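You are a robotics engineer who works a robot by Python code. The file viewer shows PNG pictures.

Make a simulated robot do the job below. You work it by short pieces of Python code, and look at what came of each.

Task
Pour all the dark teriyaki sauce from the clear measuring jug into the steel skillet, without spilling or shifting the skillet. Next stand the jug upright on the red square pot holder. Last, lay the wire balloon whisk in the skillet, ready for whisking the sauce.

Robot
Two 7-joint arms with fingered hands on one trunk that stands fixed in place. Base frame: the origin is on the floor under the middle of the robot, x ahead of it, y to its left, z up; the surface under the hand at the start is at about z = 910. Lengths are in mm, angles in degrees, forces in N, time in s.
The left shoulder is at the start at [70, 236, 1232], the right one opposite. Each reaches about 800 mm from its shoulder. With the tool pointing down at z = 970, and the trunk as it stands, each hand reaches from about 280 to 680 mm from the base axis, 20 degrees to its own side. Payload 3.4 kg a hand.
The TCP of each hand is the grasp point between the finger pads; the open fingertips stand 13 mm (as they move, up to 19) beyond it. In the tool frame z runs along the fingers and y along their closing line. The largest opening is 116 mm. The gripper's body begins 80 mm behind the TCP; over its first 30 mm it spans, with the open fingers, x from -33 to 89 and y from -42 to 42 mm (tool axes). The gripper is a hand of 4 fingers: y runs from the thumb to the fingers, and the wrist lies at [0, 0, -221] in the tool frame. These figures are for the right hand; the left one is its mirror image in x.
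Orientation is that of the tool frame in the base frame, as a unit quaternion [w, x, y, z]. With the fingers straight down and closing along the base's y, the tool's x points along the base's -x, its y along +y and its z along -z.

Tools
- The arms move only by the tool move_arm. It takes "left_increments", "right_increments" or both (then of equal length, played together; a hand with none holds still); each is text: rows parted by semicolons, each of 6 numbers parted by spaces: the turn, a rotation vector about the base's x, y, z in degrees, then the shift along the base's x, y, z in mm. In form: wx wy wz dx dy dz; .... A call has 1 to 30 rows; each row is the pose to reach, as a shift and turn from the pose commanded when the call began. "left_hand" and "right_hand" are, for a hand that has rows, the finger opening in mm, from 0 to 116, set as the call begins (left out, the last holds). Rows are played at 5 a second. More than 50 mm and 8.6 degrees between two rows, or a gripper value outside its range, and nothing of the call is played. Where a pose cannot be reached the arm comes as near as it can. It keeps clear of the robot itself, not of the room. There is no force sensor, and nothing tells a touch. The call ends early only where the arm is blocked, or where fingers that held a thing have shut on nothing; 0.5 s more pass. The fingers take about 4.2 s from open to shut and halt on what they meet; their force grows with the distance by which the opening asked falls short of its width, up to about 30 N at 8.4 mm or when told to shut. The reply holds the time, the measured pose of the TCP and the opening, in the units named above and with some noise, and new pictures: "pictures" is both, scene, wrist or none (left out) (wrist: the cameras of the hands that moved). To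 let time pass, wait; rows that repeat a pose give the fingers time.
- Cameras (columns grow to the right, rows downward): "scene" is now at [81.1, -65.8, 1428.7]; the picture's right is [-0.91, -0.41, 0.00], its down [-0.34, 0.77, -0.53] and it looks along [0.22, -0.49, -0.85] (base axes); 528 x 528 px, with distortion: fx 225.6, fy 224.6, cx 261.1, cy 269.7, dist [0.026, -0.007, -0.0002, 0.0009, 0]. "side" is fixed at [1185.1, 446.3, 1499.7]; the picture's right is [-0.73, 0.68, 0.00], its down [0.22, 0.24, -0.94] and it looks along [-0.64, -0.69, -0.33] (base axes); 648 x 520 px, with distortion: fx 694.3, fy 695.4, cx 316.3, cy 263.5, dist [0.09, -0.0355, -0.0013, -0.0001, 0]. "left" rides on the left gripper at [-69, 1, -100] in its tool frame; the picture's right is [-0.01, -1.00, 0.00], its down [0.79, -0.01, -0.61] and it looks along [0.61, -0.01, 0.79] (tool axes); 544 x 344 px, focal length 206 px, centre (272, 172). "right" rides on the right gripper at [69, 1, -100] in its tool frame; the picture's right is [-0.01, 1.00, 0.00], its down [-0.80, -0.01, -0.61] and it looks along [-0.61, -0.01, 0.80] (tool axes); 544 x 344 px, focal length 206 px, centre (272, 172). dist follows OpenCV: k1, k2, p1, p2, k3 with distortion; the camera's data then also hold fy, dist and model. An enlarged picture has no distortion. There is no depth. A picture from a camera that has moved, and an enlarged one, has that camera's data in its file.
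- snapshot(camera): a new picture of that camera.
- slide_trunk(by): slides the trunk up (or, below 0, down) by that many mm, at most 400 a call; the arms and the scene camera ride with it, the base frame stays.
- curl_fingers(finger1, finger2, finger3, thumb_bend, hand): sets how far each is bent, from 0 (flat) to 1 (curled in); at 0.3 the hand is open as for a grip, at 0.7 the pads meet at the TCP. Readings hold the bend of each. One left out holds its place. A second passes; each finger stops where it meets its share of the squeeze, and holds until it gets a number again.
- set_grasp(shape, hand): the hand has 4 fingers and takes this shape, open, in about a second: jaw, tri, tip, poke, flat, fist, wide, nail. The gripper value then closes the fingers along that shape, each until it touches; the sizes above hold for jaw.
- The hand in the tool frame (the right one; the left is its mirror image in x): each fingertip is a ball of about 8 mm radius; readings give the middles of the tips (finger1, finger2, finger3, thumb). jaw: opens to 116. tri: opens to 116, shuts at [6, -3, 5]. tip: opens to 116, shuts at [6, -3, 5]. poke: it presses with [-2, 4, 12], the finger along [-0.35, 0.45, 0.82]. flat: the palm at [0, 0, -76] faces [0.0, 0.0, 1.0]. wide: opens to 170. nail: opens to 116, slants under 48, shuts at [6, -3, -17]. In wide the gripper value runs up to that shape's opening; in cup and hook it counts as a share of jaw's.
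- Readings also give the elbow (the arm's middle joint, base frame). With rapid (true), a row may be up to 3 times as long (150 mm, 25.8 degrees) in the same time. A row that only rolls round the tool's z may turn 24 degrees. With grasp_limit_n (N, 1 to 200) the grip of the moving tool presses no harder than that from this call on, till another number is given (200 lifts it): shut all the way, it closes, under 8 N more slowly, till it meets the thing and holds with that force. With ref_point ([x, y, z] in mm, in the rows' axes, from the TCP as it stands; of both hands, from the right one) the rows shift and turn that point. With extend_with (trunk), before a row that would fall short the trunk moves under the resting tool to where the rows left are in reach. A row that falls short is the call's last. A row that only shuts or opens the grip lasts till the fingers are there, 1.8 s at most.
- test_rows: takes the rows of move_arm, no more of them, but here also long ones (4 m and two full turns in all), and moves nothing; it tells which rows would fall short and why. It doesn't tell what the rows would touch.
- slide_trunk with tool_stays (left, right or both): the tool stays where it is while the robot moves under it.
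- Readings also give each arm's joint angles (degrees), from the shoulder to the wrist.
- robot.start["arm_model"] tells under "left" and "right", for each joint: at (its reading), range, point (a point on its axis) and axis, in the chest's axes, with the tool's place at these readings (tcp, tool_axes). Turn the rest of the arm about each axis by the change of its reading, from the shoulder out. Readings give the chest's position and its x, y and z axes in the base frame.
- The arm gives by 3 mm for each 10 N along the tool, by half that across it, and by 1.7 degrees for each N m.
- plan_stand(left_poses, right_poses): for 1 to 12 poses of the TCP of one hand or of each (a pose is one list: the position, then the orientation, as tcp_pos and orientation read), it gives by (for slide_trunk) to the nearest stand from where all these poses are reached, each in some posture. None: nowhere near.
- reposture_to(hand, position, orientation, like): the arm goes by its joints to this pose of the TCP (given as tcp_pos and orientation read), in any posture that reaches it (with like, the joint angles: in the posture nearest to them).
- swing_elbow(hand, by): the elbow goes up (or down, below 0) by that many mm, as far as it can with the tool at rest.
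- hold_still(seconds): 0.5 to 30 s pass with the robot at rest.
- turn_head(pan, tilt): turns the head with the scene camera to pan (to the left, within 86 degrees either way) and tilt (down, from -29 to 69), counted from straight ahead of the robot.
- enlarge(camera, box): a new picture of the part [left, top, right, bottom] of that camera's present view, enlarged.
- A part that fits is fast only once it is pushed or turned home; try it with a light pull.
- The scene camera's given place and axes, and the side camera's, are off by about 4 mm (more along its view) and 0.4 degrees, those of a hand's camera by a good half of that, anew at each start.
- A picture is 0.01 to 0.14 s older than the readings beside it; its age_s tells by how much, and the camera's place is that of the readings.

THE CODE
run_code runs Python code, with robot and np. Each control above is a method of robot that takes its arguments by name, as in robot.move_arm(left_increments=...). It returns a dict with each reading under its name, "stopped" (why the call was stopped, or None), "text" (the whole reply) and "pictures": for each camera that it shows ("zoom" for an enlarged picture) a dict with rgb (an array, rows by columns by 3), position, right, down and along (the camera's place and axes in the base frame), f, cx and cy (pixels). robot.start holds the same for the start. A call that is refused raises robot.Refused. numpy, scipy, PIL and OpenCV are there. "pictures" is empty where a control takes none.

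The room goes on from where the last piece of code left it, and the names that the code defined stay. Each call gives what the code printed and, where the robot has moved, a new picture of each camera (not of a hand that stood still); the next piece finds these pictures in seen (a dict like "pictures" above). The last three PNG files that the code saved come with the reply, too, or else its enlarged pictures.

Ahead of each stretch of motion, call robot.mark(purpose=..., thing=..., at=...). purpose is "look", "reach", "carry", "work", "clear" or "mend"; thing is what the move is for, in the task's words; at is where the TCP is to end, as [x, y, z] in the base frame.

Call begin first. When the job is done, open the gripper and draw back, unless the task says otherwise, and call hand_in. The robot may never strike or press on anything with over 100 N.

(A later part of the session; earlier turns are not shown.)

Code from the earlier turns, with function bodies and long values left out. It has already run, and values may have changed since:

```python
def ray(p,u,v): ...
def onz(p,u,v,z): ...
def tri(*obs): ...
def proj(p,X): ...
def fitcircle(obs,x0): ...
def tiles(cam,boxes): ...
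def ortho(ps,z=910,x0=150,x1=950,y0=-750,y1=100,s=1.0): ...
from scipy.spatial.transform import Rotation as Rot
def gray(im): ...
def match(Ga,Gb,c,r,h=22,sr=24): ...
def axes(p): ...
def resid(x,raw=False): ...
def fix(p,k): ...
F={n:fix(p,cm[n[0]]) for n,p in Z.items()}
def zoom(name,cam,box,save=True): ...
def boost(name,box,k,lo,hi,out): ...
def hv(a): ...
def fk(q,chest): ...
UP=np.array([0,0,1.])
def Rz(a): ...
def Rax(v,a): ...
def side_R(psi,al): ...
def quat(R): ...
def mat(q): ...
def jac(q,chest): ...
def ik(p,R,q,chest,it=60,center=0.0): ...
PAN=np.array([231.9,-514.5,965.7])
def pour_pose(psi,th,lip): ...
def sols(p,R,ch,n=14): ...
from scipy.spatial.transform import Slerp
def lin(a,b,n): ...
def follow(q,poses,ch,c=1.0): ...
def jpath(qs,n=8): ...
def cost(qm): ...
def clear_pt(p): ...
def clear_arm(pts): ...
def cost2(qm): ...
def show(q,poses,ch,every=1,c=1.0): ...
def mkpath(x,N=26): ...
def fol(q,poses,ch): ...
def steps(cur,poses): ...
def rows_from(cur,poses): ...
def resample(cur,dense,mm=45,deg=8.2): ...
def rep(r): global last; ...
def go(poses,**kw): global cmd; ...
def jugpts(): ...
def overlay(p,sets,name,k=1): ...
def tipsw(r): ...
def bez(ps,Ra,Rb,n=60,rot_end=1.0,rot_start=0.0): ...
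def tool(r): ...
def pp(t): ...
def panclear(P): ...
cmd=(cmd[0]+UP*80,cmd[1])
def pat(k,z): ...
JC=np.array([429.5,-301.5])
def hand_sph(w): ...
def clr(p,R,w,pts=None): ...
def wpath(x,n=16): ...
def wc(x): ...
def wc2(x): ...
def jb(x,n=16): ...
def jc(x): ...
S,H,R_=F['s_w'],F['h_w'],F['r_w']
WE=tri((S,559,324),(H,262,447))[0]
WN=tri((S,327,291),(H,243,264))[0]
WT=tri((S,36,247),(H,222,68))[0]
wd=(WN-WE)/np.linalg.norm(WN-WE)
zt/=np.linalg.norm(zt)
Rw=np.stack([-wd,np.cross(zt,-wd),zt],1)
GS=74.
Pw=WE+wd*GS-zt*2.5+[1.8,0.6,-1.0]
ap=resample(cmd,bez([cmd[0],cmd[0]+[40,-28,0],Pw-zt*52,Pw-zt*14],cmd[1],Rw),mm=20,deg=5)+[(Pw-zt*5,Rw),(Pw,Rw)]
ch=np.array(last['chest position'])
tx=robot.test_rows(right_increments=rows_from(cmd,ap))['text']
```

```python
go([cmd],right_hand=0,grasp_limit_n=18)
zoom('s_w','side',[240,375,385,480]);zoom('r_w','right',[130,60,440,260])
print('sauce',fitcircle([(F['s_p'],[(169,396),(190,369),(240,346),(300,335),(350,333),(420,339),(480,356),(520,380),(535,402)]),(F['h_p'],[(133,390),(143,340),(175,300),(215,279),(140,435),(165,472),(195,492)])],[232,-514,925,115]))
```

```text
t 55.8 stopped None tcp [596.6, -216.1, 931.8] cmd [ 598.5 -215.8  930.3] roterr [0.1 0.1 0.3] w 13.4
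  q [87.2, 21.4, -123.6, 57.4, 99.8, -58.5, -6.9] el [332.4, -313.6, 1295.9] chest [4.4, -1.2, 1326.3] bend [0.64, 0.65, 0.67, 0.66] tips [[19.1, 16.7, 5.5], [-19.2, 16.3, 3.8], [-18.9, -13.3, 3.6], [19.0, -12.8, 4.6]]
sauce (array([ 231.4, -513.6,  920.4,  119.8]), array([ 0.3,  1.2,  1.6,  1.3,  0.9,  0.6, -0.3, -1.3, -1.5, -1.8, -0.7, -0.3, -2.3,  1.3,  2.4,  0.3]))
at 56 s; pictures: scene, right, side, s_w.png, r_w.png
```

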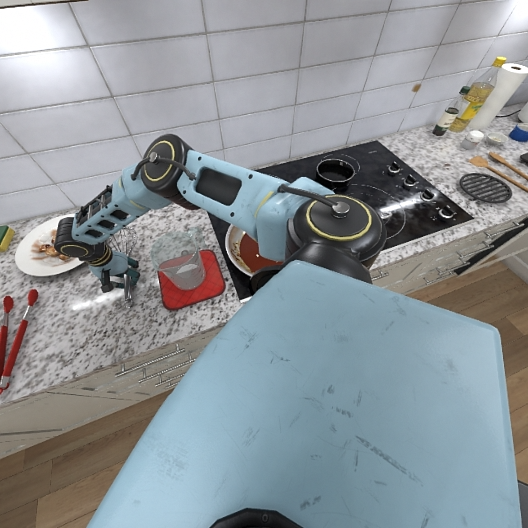

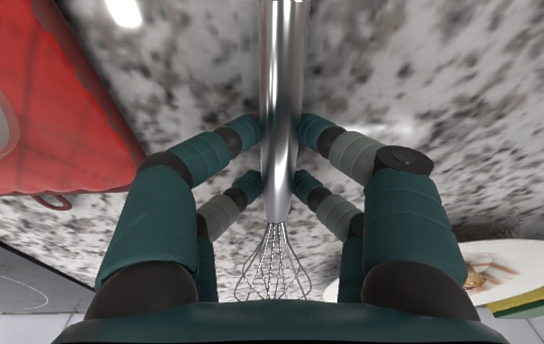

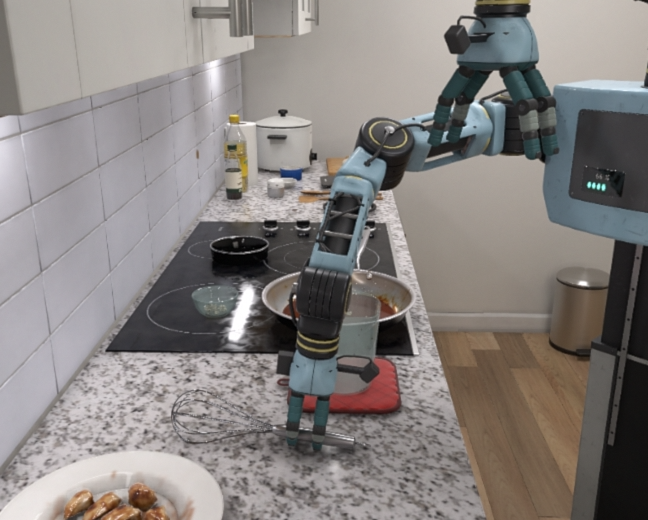

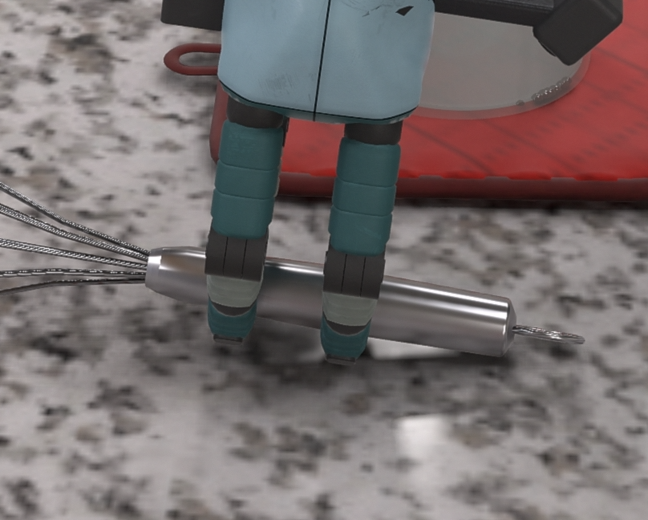

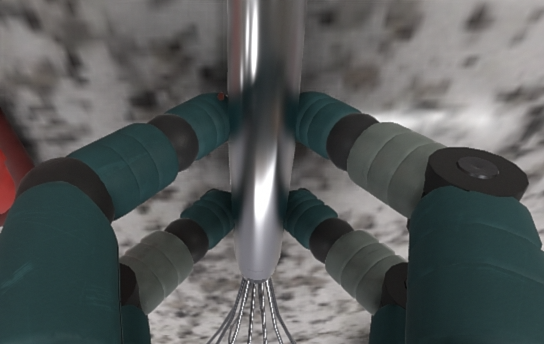

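```python
HW=-105.;sl=np.radians(-6.5)
d2=hv(HW)*np.cos(sl)+UP*np.sin(sl);z2=-(UP-d2*d2[2]);z2/=np.linalg.norm(z2);Rl=np.stack([-d2,np.cross(z2,-d2),z2],1)
RC=np.r_[PAN[:2],976.]-hv(HW)*158
Pl=RC+d2*(GS-31)-z2*2.5+[1.8,0.6,-1.0]
WS=np.array([[GS-s,0,2.5,r] for s,r in [(-14,12),(5,10),(30,10),(60,10),(90,10),(118,9),(160,18),(195,32),(232,40)]])
def wclr(p,R):
    C=p+WS[:,:3]@R.T
    dj=np.hypot(np.maximum(np.linalg.norm(C[:,:2]-JC,axis=1)-65,0),np.maximum(C[:,2]-1067,0))
    dh=np.hypot(np.maximum(np.linalg.norm(C[:,:2]-JC-[0,-85],axis=1)-20,0),np.maximum(C[:,2]-1060,0))
    return round((np.minimum(dj,dh)-WS[:,3]).min()),round((np.hypot(np.linalg.norm(C[:,:2]-PAN[:2],axis=1)-158,C[:,2]-966)-WS[:,3]).min())
from scipy.interpolate import CubicSpline
a=cmd[0];way=np.array([a+UP*12,a+[-1,-4,50],[578,-275,1060],[520,-365,1108],[425,-425,1118],[325,-425,1088],Pl+[8,-3,58],Pl+UP*20])
tt=np.r_[0,np.cumsum(np.linalg.norm(np.diff(way,axis=0),axis=1))];tt/=tt[-1];cs=CubicSpline(tt,way);sp=Slerp([0,1],Rot.from_matrix([Rw,Rl]))
dense=[(cs(t),sp(np.clip((t-.08)/.72,0,1)).as_matrix()) for t in np.linspace(0,1,200)[1:]]
cw=[(a+UP*4,Rw),(a+UP*12,Rw)]+resample((a+UP*12,Rw),dense,mm=29,deg=7)+[(Pl+UP*12,Rl)]
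q=np.array(last['right_joint angles'])
for ps in cw:
    q,m,e=follow(q,[ps],ch,2.0);pts=fk(q,ch)[2];print(ps[0].round(),q.round(),m,e,'el',pts[3].round(),np.round(clr(*ps,20,pts)[:2]),wclr(*ps))
back=[(Pl+[0,0,30],Rl),(Pl+[12,-22,80],Rl),(Pl+[35,-60,150],Rl)];show(q,back,ch)
print(len(cw),robot.test_rows(right_increments=rows_from(cmd,cw+[(Pl,Rl)]+back))['text'])
```

```text
[ 599. -216.  934.] [  85.   21. -120.   55.   98.  -60.   -8.] 27 0.0 el [ 334. -312. 1292.] [ 62. 248.] (107, 306)
[ 599. -216.  942.] [  85.   23. -117.   57.   95.  -62.   -7.] 30 0.0 el [ 333. -317. 1292.] [ 62. 248.] (107, 305)
[ 598. -218.  971.] [  87.   26. -114.   61.   93.  -66.   -6.] 33 0.0 el [ 330. -330. 1305.] [ 60. 249.] (106, 303)
[ 596. -226.  998.] [  90.   29. -112.   65.   92.  -69.   -5.] 35 0.0 el [ 325. -345. 1316.] [ 54. 248.] (100, 297)
[ 591. -240. 1022.] [  91.   33. -109.   68.   92.  -72.   -2.] 38 0.0 el [ 317. -362. 1325.] [ 45. 245.] (91, 286)
[ 585. -258. 1044.] [  93.   37. -107.   71.   92.  -75.    0.] 40 0.0 el [ 307. -379. 1332.] [ 35. 240.] (79, 271)
[ 577. -278. 1062.] [  94.   42. -105.   74.   92.  -78.    2.] 37 0.0 el [ 295. -397. 1338.] [ 33. 233.] (65, 255)
[ 566. -299. 1078.] [  95.   47. -104.   77.   92.  -80.    4.] 35 0.0 el [ 281. -415. 1341.] [ 35. 225.] (49, 239)
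[ 553. -322. 1090.] [  96.   51. -102.   80.   93.  -82.    6.] 33 0.0 el [ 264. -432. 1343.] [ 35. 216.] (35, 221)
[ 538. -344. 1100.] [  97.   57. -101.   83.   93.  -84.    8.] 31 0.0 el [ 246. -448. 1344.] [ 32. 203.] (26, 201)
[ 520. -365. 1108.] [  97.   62. -100.   87.   93.  -85.   10.] 30 0.0 el [ 225. -463. 1344.] [ 34. 188.] (26, 181)
[ 500. -384. 1114.] [ 98.  68. -99.  90.  93. -87.  12.] 28 0.0 el [ 203. -477. 1342.] [ 38. 174.] (33, 162)
[ 477. -401. 1117.] [ 98.  73. -98.  94.  93. -88.  14.] 27 0.0 el [ 178. -489. 1339.] [ 44. 160.] (38, 143)
[ 453. -415. 1119.] [ 98.  79. -97.  99.  93. -89.  16.] 26 0.0 el [ 152. -499. 1336.] [ 45. 149.] (41, 125)
[ 426. -425. 1118.] [ 97.  85. -96. 104.  94. -89.  19.] 26 0.0 el [ 124. -505. 1332.] [ 46. 139.] (41, 108)
[ 398. -430. 1114.] [ 96.  91. -95. 109.  94. -89.  22.] 26 0.0 el [  95. -509. 1329.] [ 43. 133.] (39, 95)
[ 370. -431. 1108.] [ 94.  97. -94. 114.  94. -88.  25.] 27 0.0 el [  66. -510. 1326.] [ 45. 126.] (34, 87)
[ 344. -429. 1098.] [ 92. 103. -94. 119.  94. -86.  28.] 25 0.0 el [  39. -508. 1325.] [ 55. 116.] (28, 85)
[ 319. -424. 1084.] [ 90. 108. -95. 124.  93. -83.  31.] 20 0.0 el [  14. -504. 1326.] [ 67. 102.] (27, 88)
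[ 297. -417. 1067.] [ 87. 112. -96. 129.  91. -79.  31.] 15 0.0 el [  -5. -499. 1329.] [72. 85.] (37, 88)
[ 280. -409. 1046.] [ 84. 115. -99. 132.  88. -74.  31.] 12 0.0 el [ -17. -495. 1334.] [74. 64.] (52, 72)
[ 268. -404. 1021.] [  80.  116. -102.  133.   85.  -69.   32.] 11 0.0 el [ -20. -494. 1338.] [76. 39.] (63, 47)
[ 263. -403.  993.] [  77.  114. -105.  132.   81.  -63.   33.] 12 0.0 el [ -11. -497. 1340.] [78. 10.] (67, 19)
[ 263. -403.  985.] [  75.  112. -105.  131.   81.  -61.   33.] 13 0.0 el [  -6. -499. 1342.] [76.  2.] (67, 11)
    [ 263. -403. 1003.] [  75.  114. -102.  133.   83.  -64.   33.] 11 0.0 el [ -14. -496. 1345.] 277
    [ 275. -425. 1053.] [ 78. 117. -93. 130.  91. -73.  27.] 14 0.0 el [ -24. -492. 1346.] 327
    [ 298. -463. 1123.] [ 82. 114. -82. 121.  99. -87.  22.] 23 0.0 el [ -13. -496. 1344.] 383
24 every row is in reach
right fingertips at the last pose, as now bent (base frame): [[318.0, -449.0, 1121.0], [307.0, -485.0, 1117.0], [279.0, -477.0, 1117.0], [289.0, -441.0, 1122.0]]
at 56 s; pictures: scene, side
```

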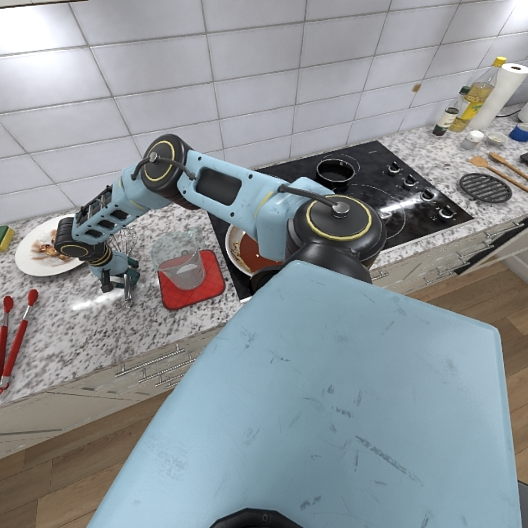

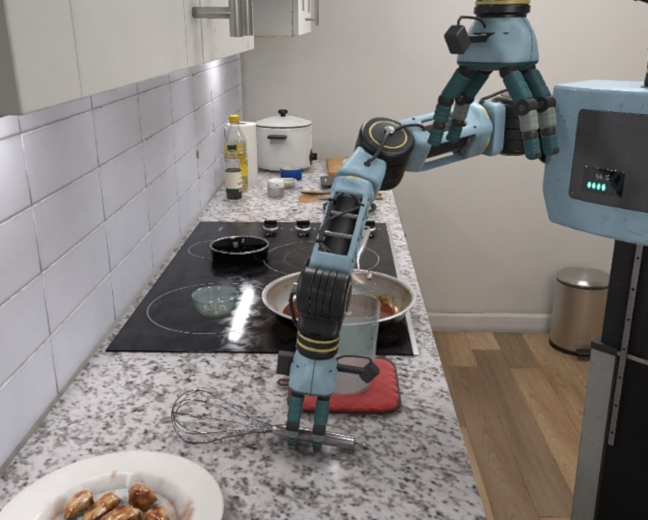

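```python
way=np.array([a+UP*12,a+[0,-3,55],[584,-272,1072],[525,-365,1128],[425,-428,1138],[318,-428,1104],Pl+[6,-3,60],Pl+UP*22])
tt=np.r_[0,np.cumsum(np.linalg.norm(np.diff(way,axis=0),axis=1))];tt/=tt[-1];cs=CubicSpline(tt,way)
dense=[(cs(t),sp(np.clip((t-.08)/.72,0,1)).as_matrix()) for t in np.linspace(0,1,200)[1:]]
cw=[(a+UP*4,Rw),(a+UP*12,Rw)]+resample((a+UP*12,Rw),dense,mm=28,deg=7)+[(Pl+UP*13,Rl)]
print(len(cw),min(wclr(*ps)[0] for ps in cw),min(clr(*ps,20)[0] for ps in cw))
tx=robot.test_rows(right_increments=rows_from(cmd,cw+[(Pl,Rl)]))['text'];print(tx)
if tx.startswith('every'):
    robot.mark(purpose='carry',thing='wire balloon whisk',at=Pl.tolist())
    go(cw)
    zoom('s_f','side',[255,235,445,365]);zoom('l_f','left',[350,75,544,205]);zoom('h_f','scene',[210,190,320,300]);
```

```text
26 43 44.776943303858424
every row is in reach
right fingertips at the last pose, as now bent (base frame): [[283.0, -389.0, 971.0], [272.0, -425.0, 967.0], [244.0, -417.0, 967.0], [254.0, -381.0, 972.0]]
t 61.9 stopped None tcp [261.8, -403.3, 987.6] cmd [ 263.5 -402.8  985.6] roterr [ 0.1 -0.1 -0.1] w 13.6
  q [109.4, 121.6, -129.1, 132.1, 72.9, -77.3, 29.9] el [-41.9, -477.3, 1268.5] chest [3.0, -2.0, 1326.5] bend [0.64, 0.65, 0.67, 0.66] tips [[19.7, 17.3, 4.2], [-19.2, 16.3, 3.8], [-19.4, -11.7, 3.7], [19.0, -12.8, 4.6]]
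at 62 s; pictures: scene, right, side, s_f.png, l_f.png, h_f.png
```

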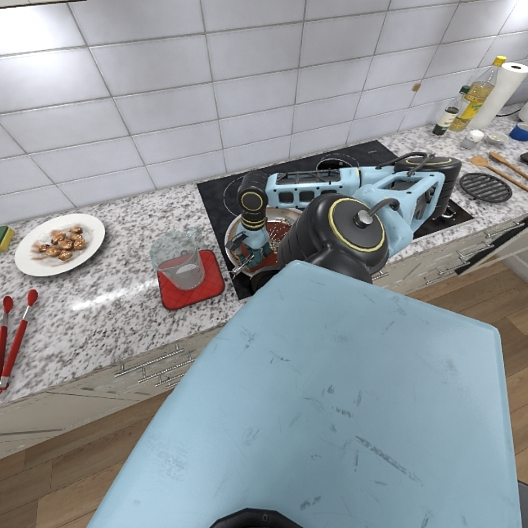

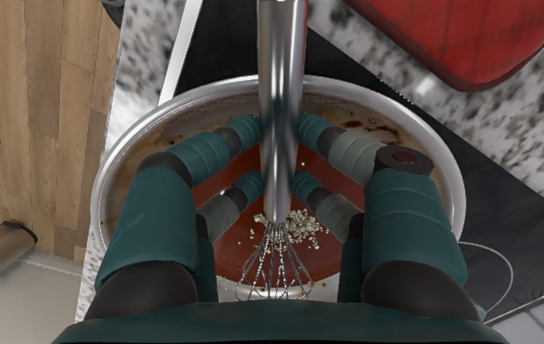

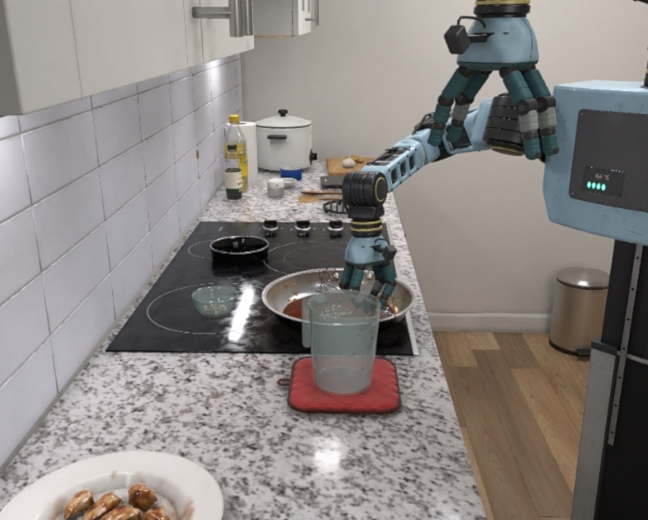

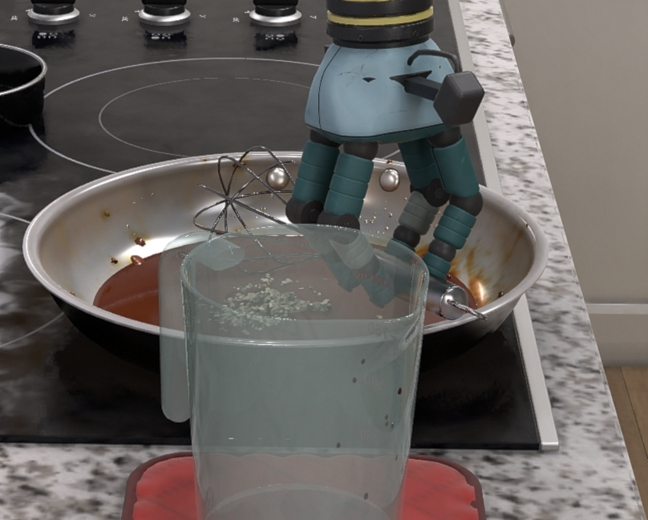

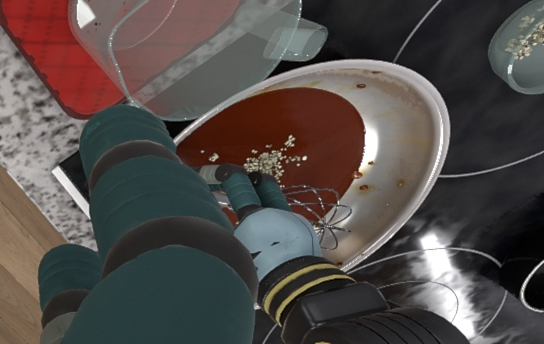

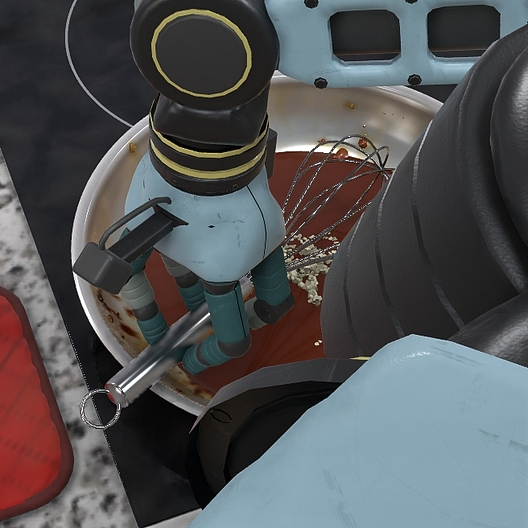

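```python
E=tri((F['s_f'],455,301),(F['h_f'],116,396));Tp=tri((F['s_f'],229,201),(F['l_f'],328,223));print(E,Tp,tri((F['s_f'],229,201),(F['l_f'],328,223),(F['h_f'],388,170)),tri((F['s_f'],466,310),(F['h_f'],100,409)))
E=E[0];Tp=Tp[0];dd=(Tp-E)/np.linalg.norm(Tp-E);print(np.linalg.norm(Tp-E),np.degrees(np.arcsin(dd[2])),np.degrees(np.arctan2(dd[1],dd[0])))
sr=np.linalg.norm((E-PAN)[:2])-158;print('rim contact at s',sr,'gap',(E+dd*sr)[2]-9.4-966.5,'balloon gap',(E+dd*232)[2]-955)
```

```text
(array([ 280.9, -333.6,  993.9]), [0.4, 0.4]) (array([ 215.4, -583.5,  967.7]), [1.5, 1.5]) (array([ 205.2, -595.8,  959. ]), [2.9, 4.2, 1.7]) (array([ 285.3, -322. ,  993.6]), [0.2, 0.2])
259.6665169019679 -5.79092085373889 -104.68712048386297
rim contact at s 29.418809088095514 gap 15.031681992333688 balloon gap 15.49151409846661
at 62 s; pictures: none, as the robot has not moved
```

```python
p0=cmd[0].copy()
go([(p0+hv(HW)*1-UP*5,Rl),(p0+hv(HW)*2-UP*9,Rl),(p0+hv(HW)*2-UP*12,Rl),(p0+hv(HW)*2-UP*14,Rl)])
zoom('s_f0','side',[255,235,445,365])
robot.mark(purpose='clear',thing='wire balloon whisk',at=(cmd[0]+[35,-55,160]).tolist())
go([cmd],right_hand=42)
zoom('s_f','side',[255,235,445,365]);zoom('h_f','scene',[210,190,320,300]);
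```

```text
t 63.1 stopped None tcp [261.7, -404.9, 975.5] cmd [ 262.9 -404.8  971.6] roterr [ 0.  -0.1 -0.1] w 13.7
  q [101.4, 117.7, -126.4, 130.4, 73.8, -70.3, 31.0] el [-30.8, -490.3, 1289.2] chest [1.2, -0.8, 1327.7] bend [0.64, 0.65, 0.67, 0.66] tips [[19.7, 17.3, 4.2], [-19.2, 16.3, 3.8], [-19.4, -11.7, 3.7], [19.0, -12.8, 4.6]]
t 64.3 stopped None tcp [261.2, -405.0, 973.0] cmd [ 262.9 -404.8  971.6] roterr [ 0.1 -0.1 -0.1] w 42.2
  q [101.3, 117.5, -126.7, 130.4, 73.7, -70.0, 31.1] el [-30.8, -490.3, 1289.2] chest [1.6, -1.2, 1327.6] bend [0.56, 0.56, 0.56, 0.55] tips [[19.5, 28.7, 4.4], [-18.9, 29.1, 4.5], [-18.8, -27.2, 3.5], [18.2, -28.6, 5.1]]
at 65 s; pictures: scene, right, side, s_f0.png, s_f.png, h_f.png
```

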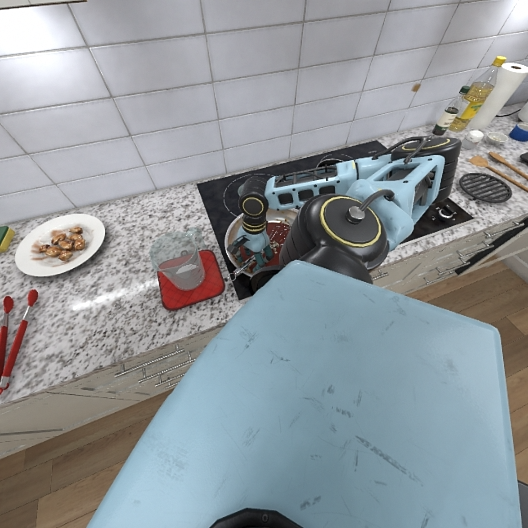

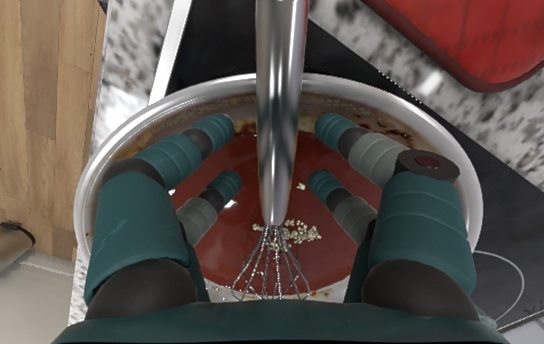

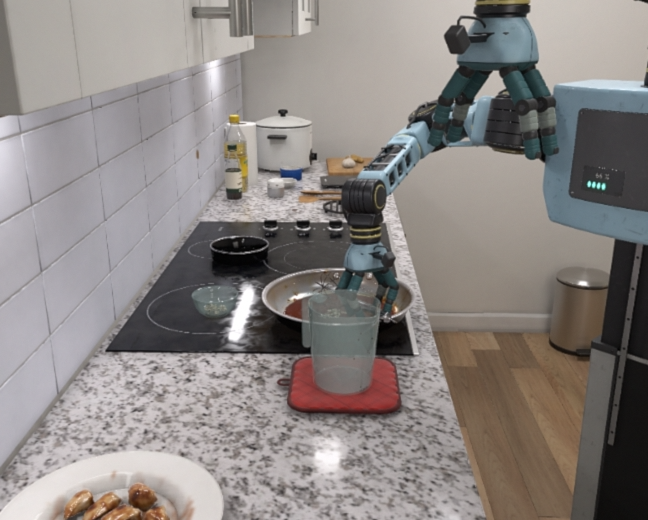

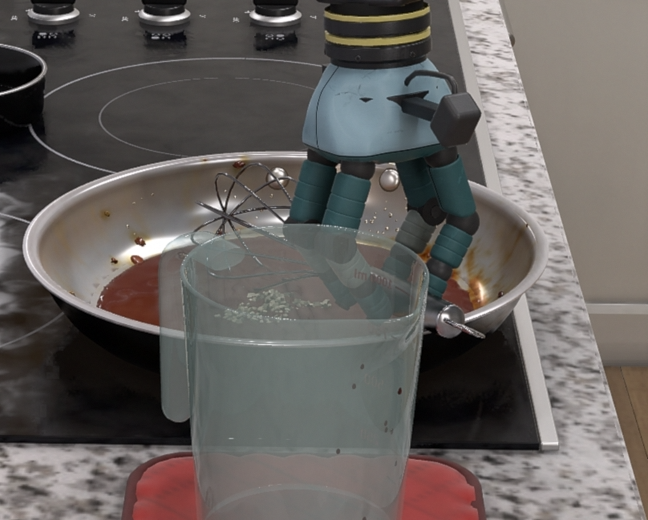

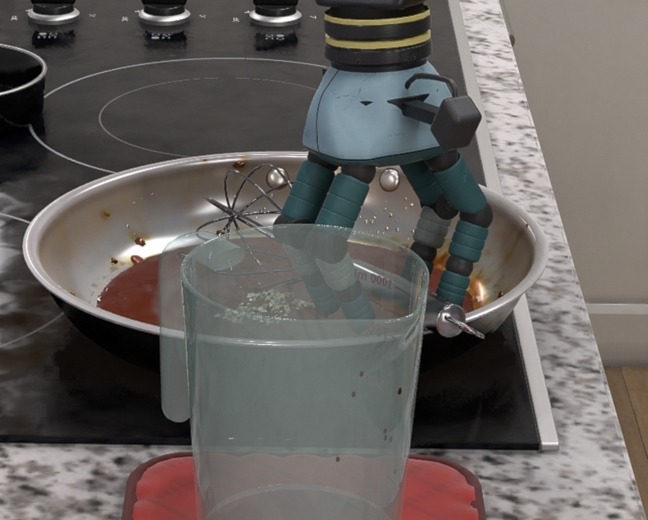

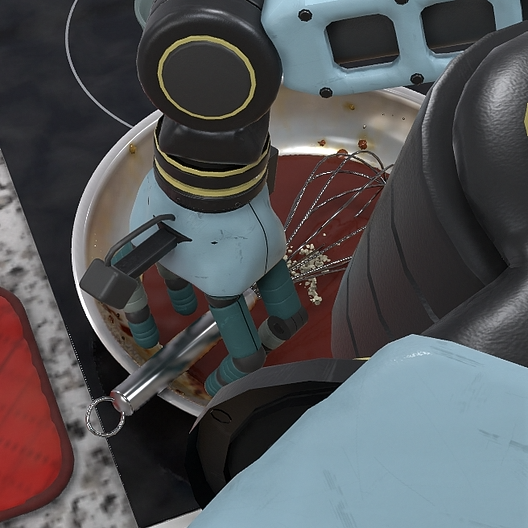

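```python
p0=cmd[0].copy();pe=p0+[25,-55,185]
up=[(p0+UP*10,Rl)]+resample((p0+UP*10,Rl),bez([p0+UP*10,p0+[0,-5,70],pe],Rl,Rl),mm=28)
print([np.round(clr(*ps,100)[:2]).tolist() for ps in up])
tx=robot.test_rows(right_increments=rows_from(cmd,up))['text'];print(tx)
if tx.startswith('every'):
    robot.mark(purpose='clear',thing='wire balloon whisk',at=pe.tolist())
    go(up,right_hand=100)
    zoom('s_pan3','side',[250,215,430,355]);zoom('l_f','left',[330,20,544,205]);zoom('h_f','scene',[140,170,320,320]);
```

```text
[[75.0, -1.0], [77.0, 26.0], [79.0, 52.0], [79.0, 77.0], [80.0, 102.0], [88.0, 126.0], [102.0, 150.0], [119.0, 174.0]]
every row is in reach
right fingertips at the last pose, as now bent (base frame): [[319.0, -449.0, 1155.0], [309.0, -485.0, 1151.0], [253.0, -470.0, 1151.0], [263.0, -434.0, 1155.0]]
t 67.5 stopped None tcp [284.5, -460.8, 1156.0] cmd [ 287.9 -459.8 1156.6] roterr [ 0.1 -0.1 -0.1] w 100.3
  q [109.1, 115.6, -93.7, 123.4, 96.7, -103.0, 24.8] el [-19.5, -495.8, 1293.8] chest [2.0, -2.4, 1327.1] bend [0.36, 0.36, 0.36, 0.35] tips [[18.6, 58.0, 5.3], [-19.2, 58.0, 5.6], [-19.0, -57.6, 5.8], [18.5, -58.5, 4.9]]
at 68 s; pictures: scene, right, side, s_pan3.png, l_f.png, h_f.png
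```

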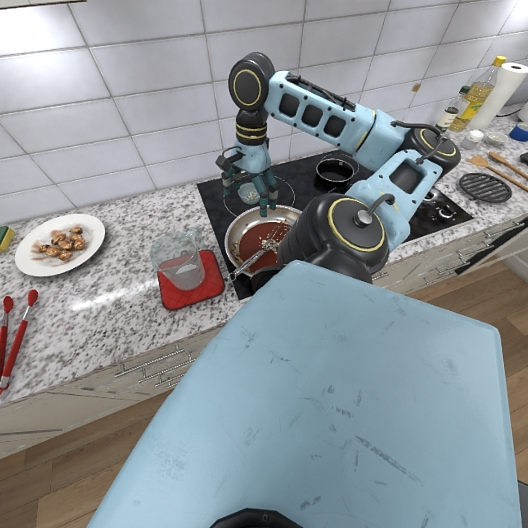

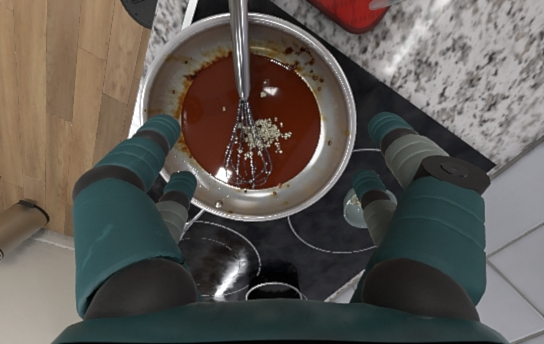

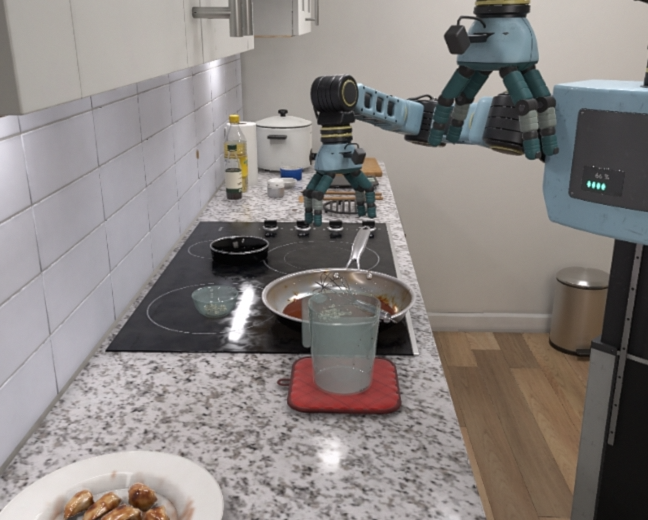

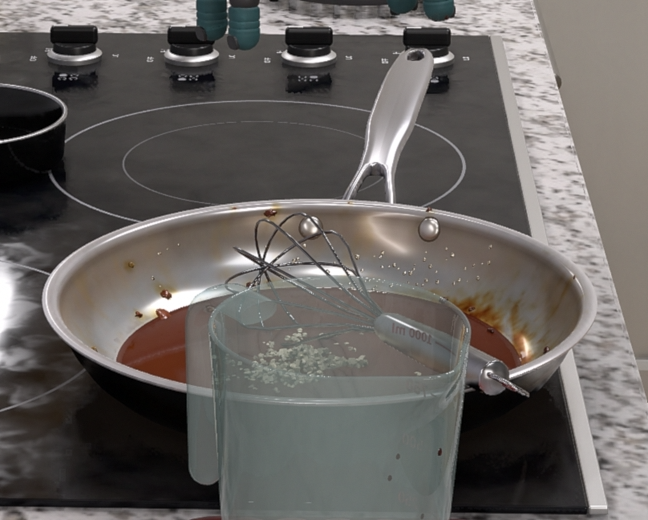

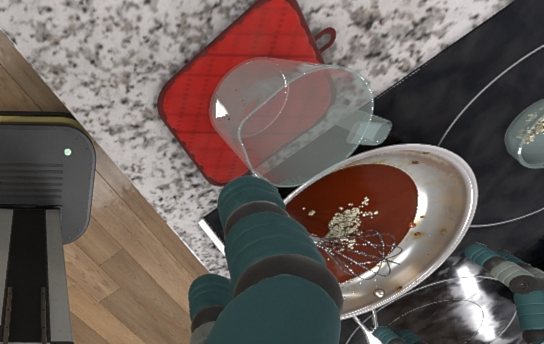

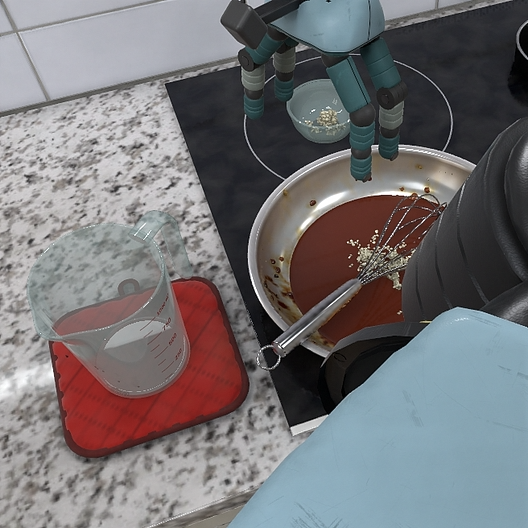

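Request:
hand_in()

```text
Handed in.
```

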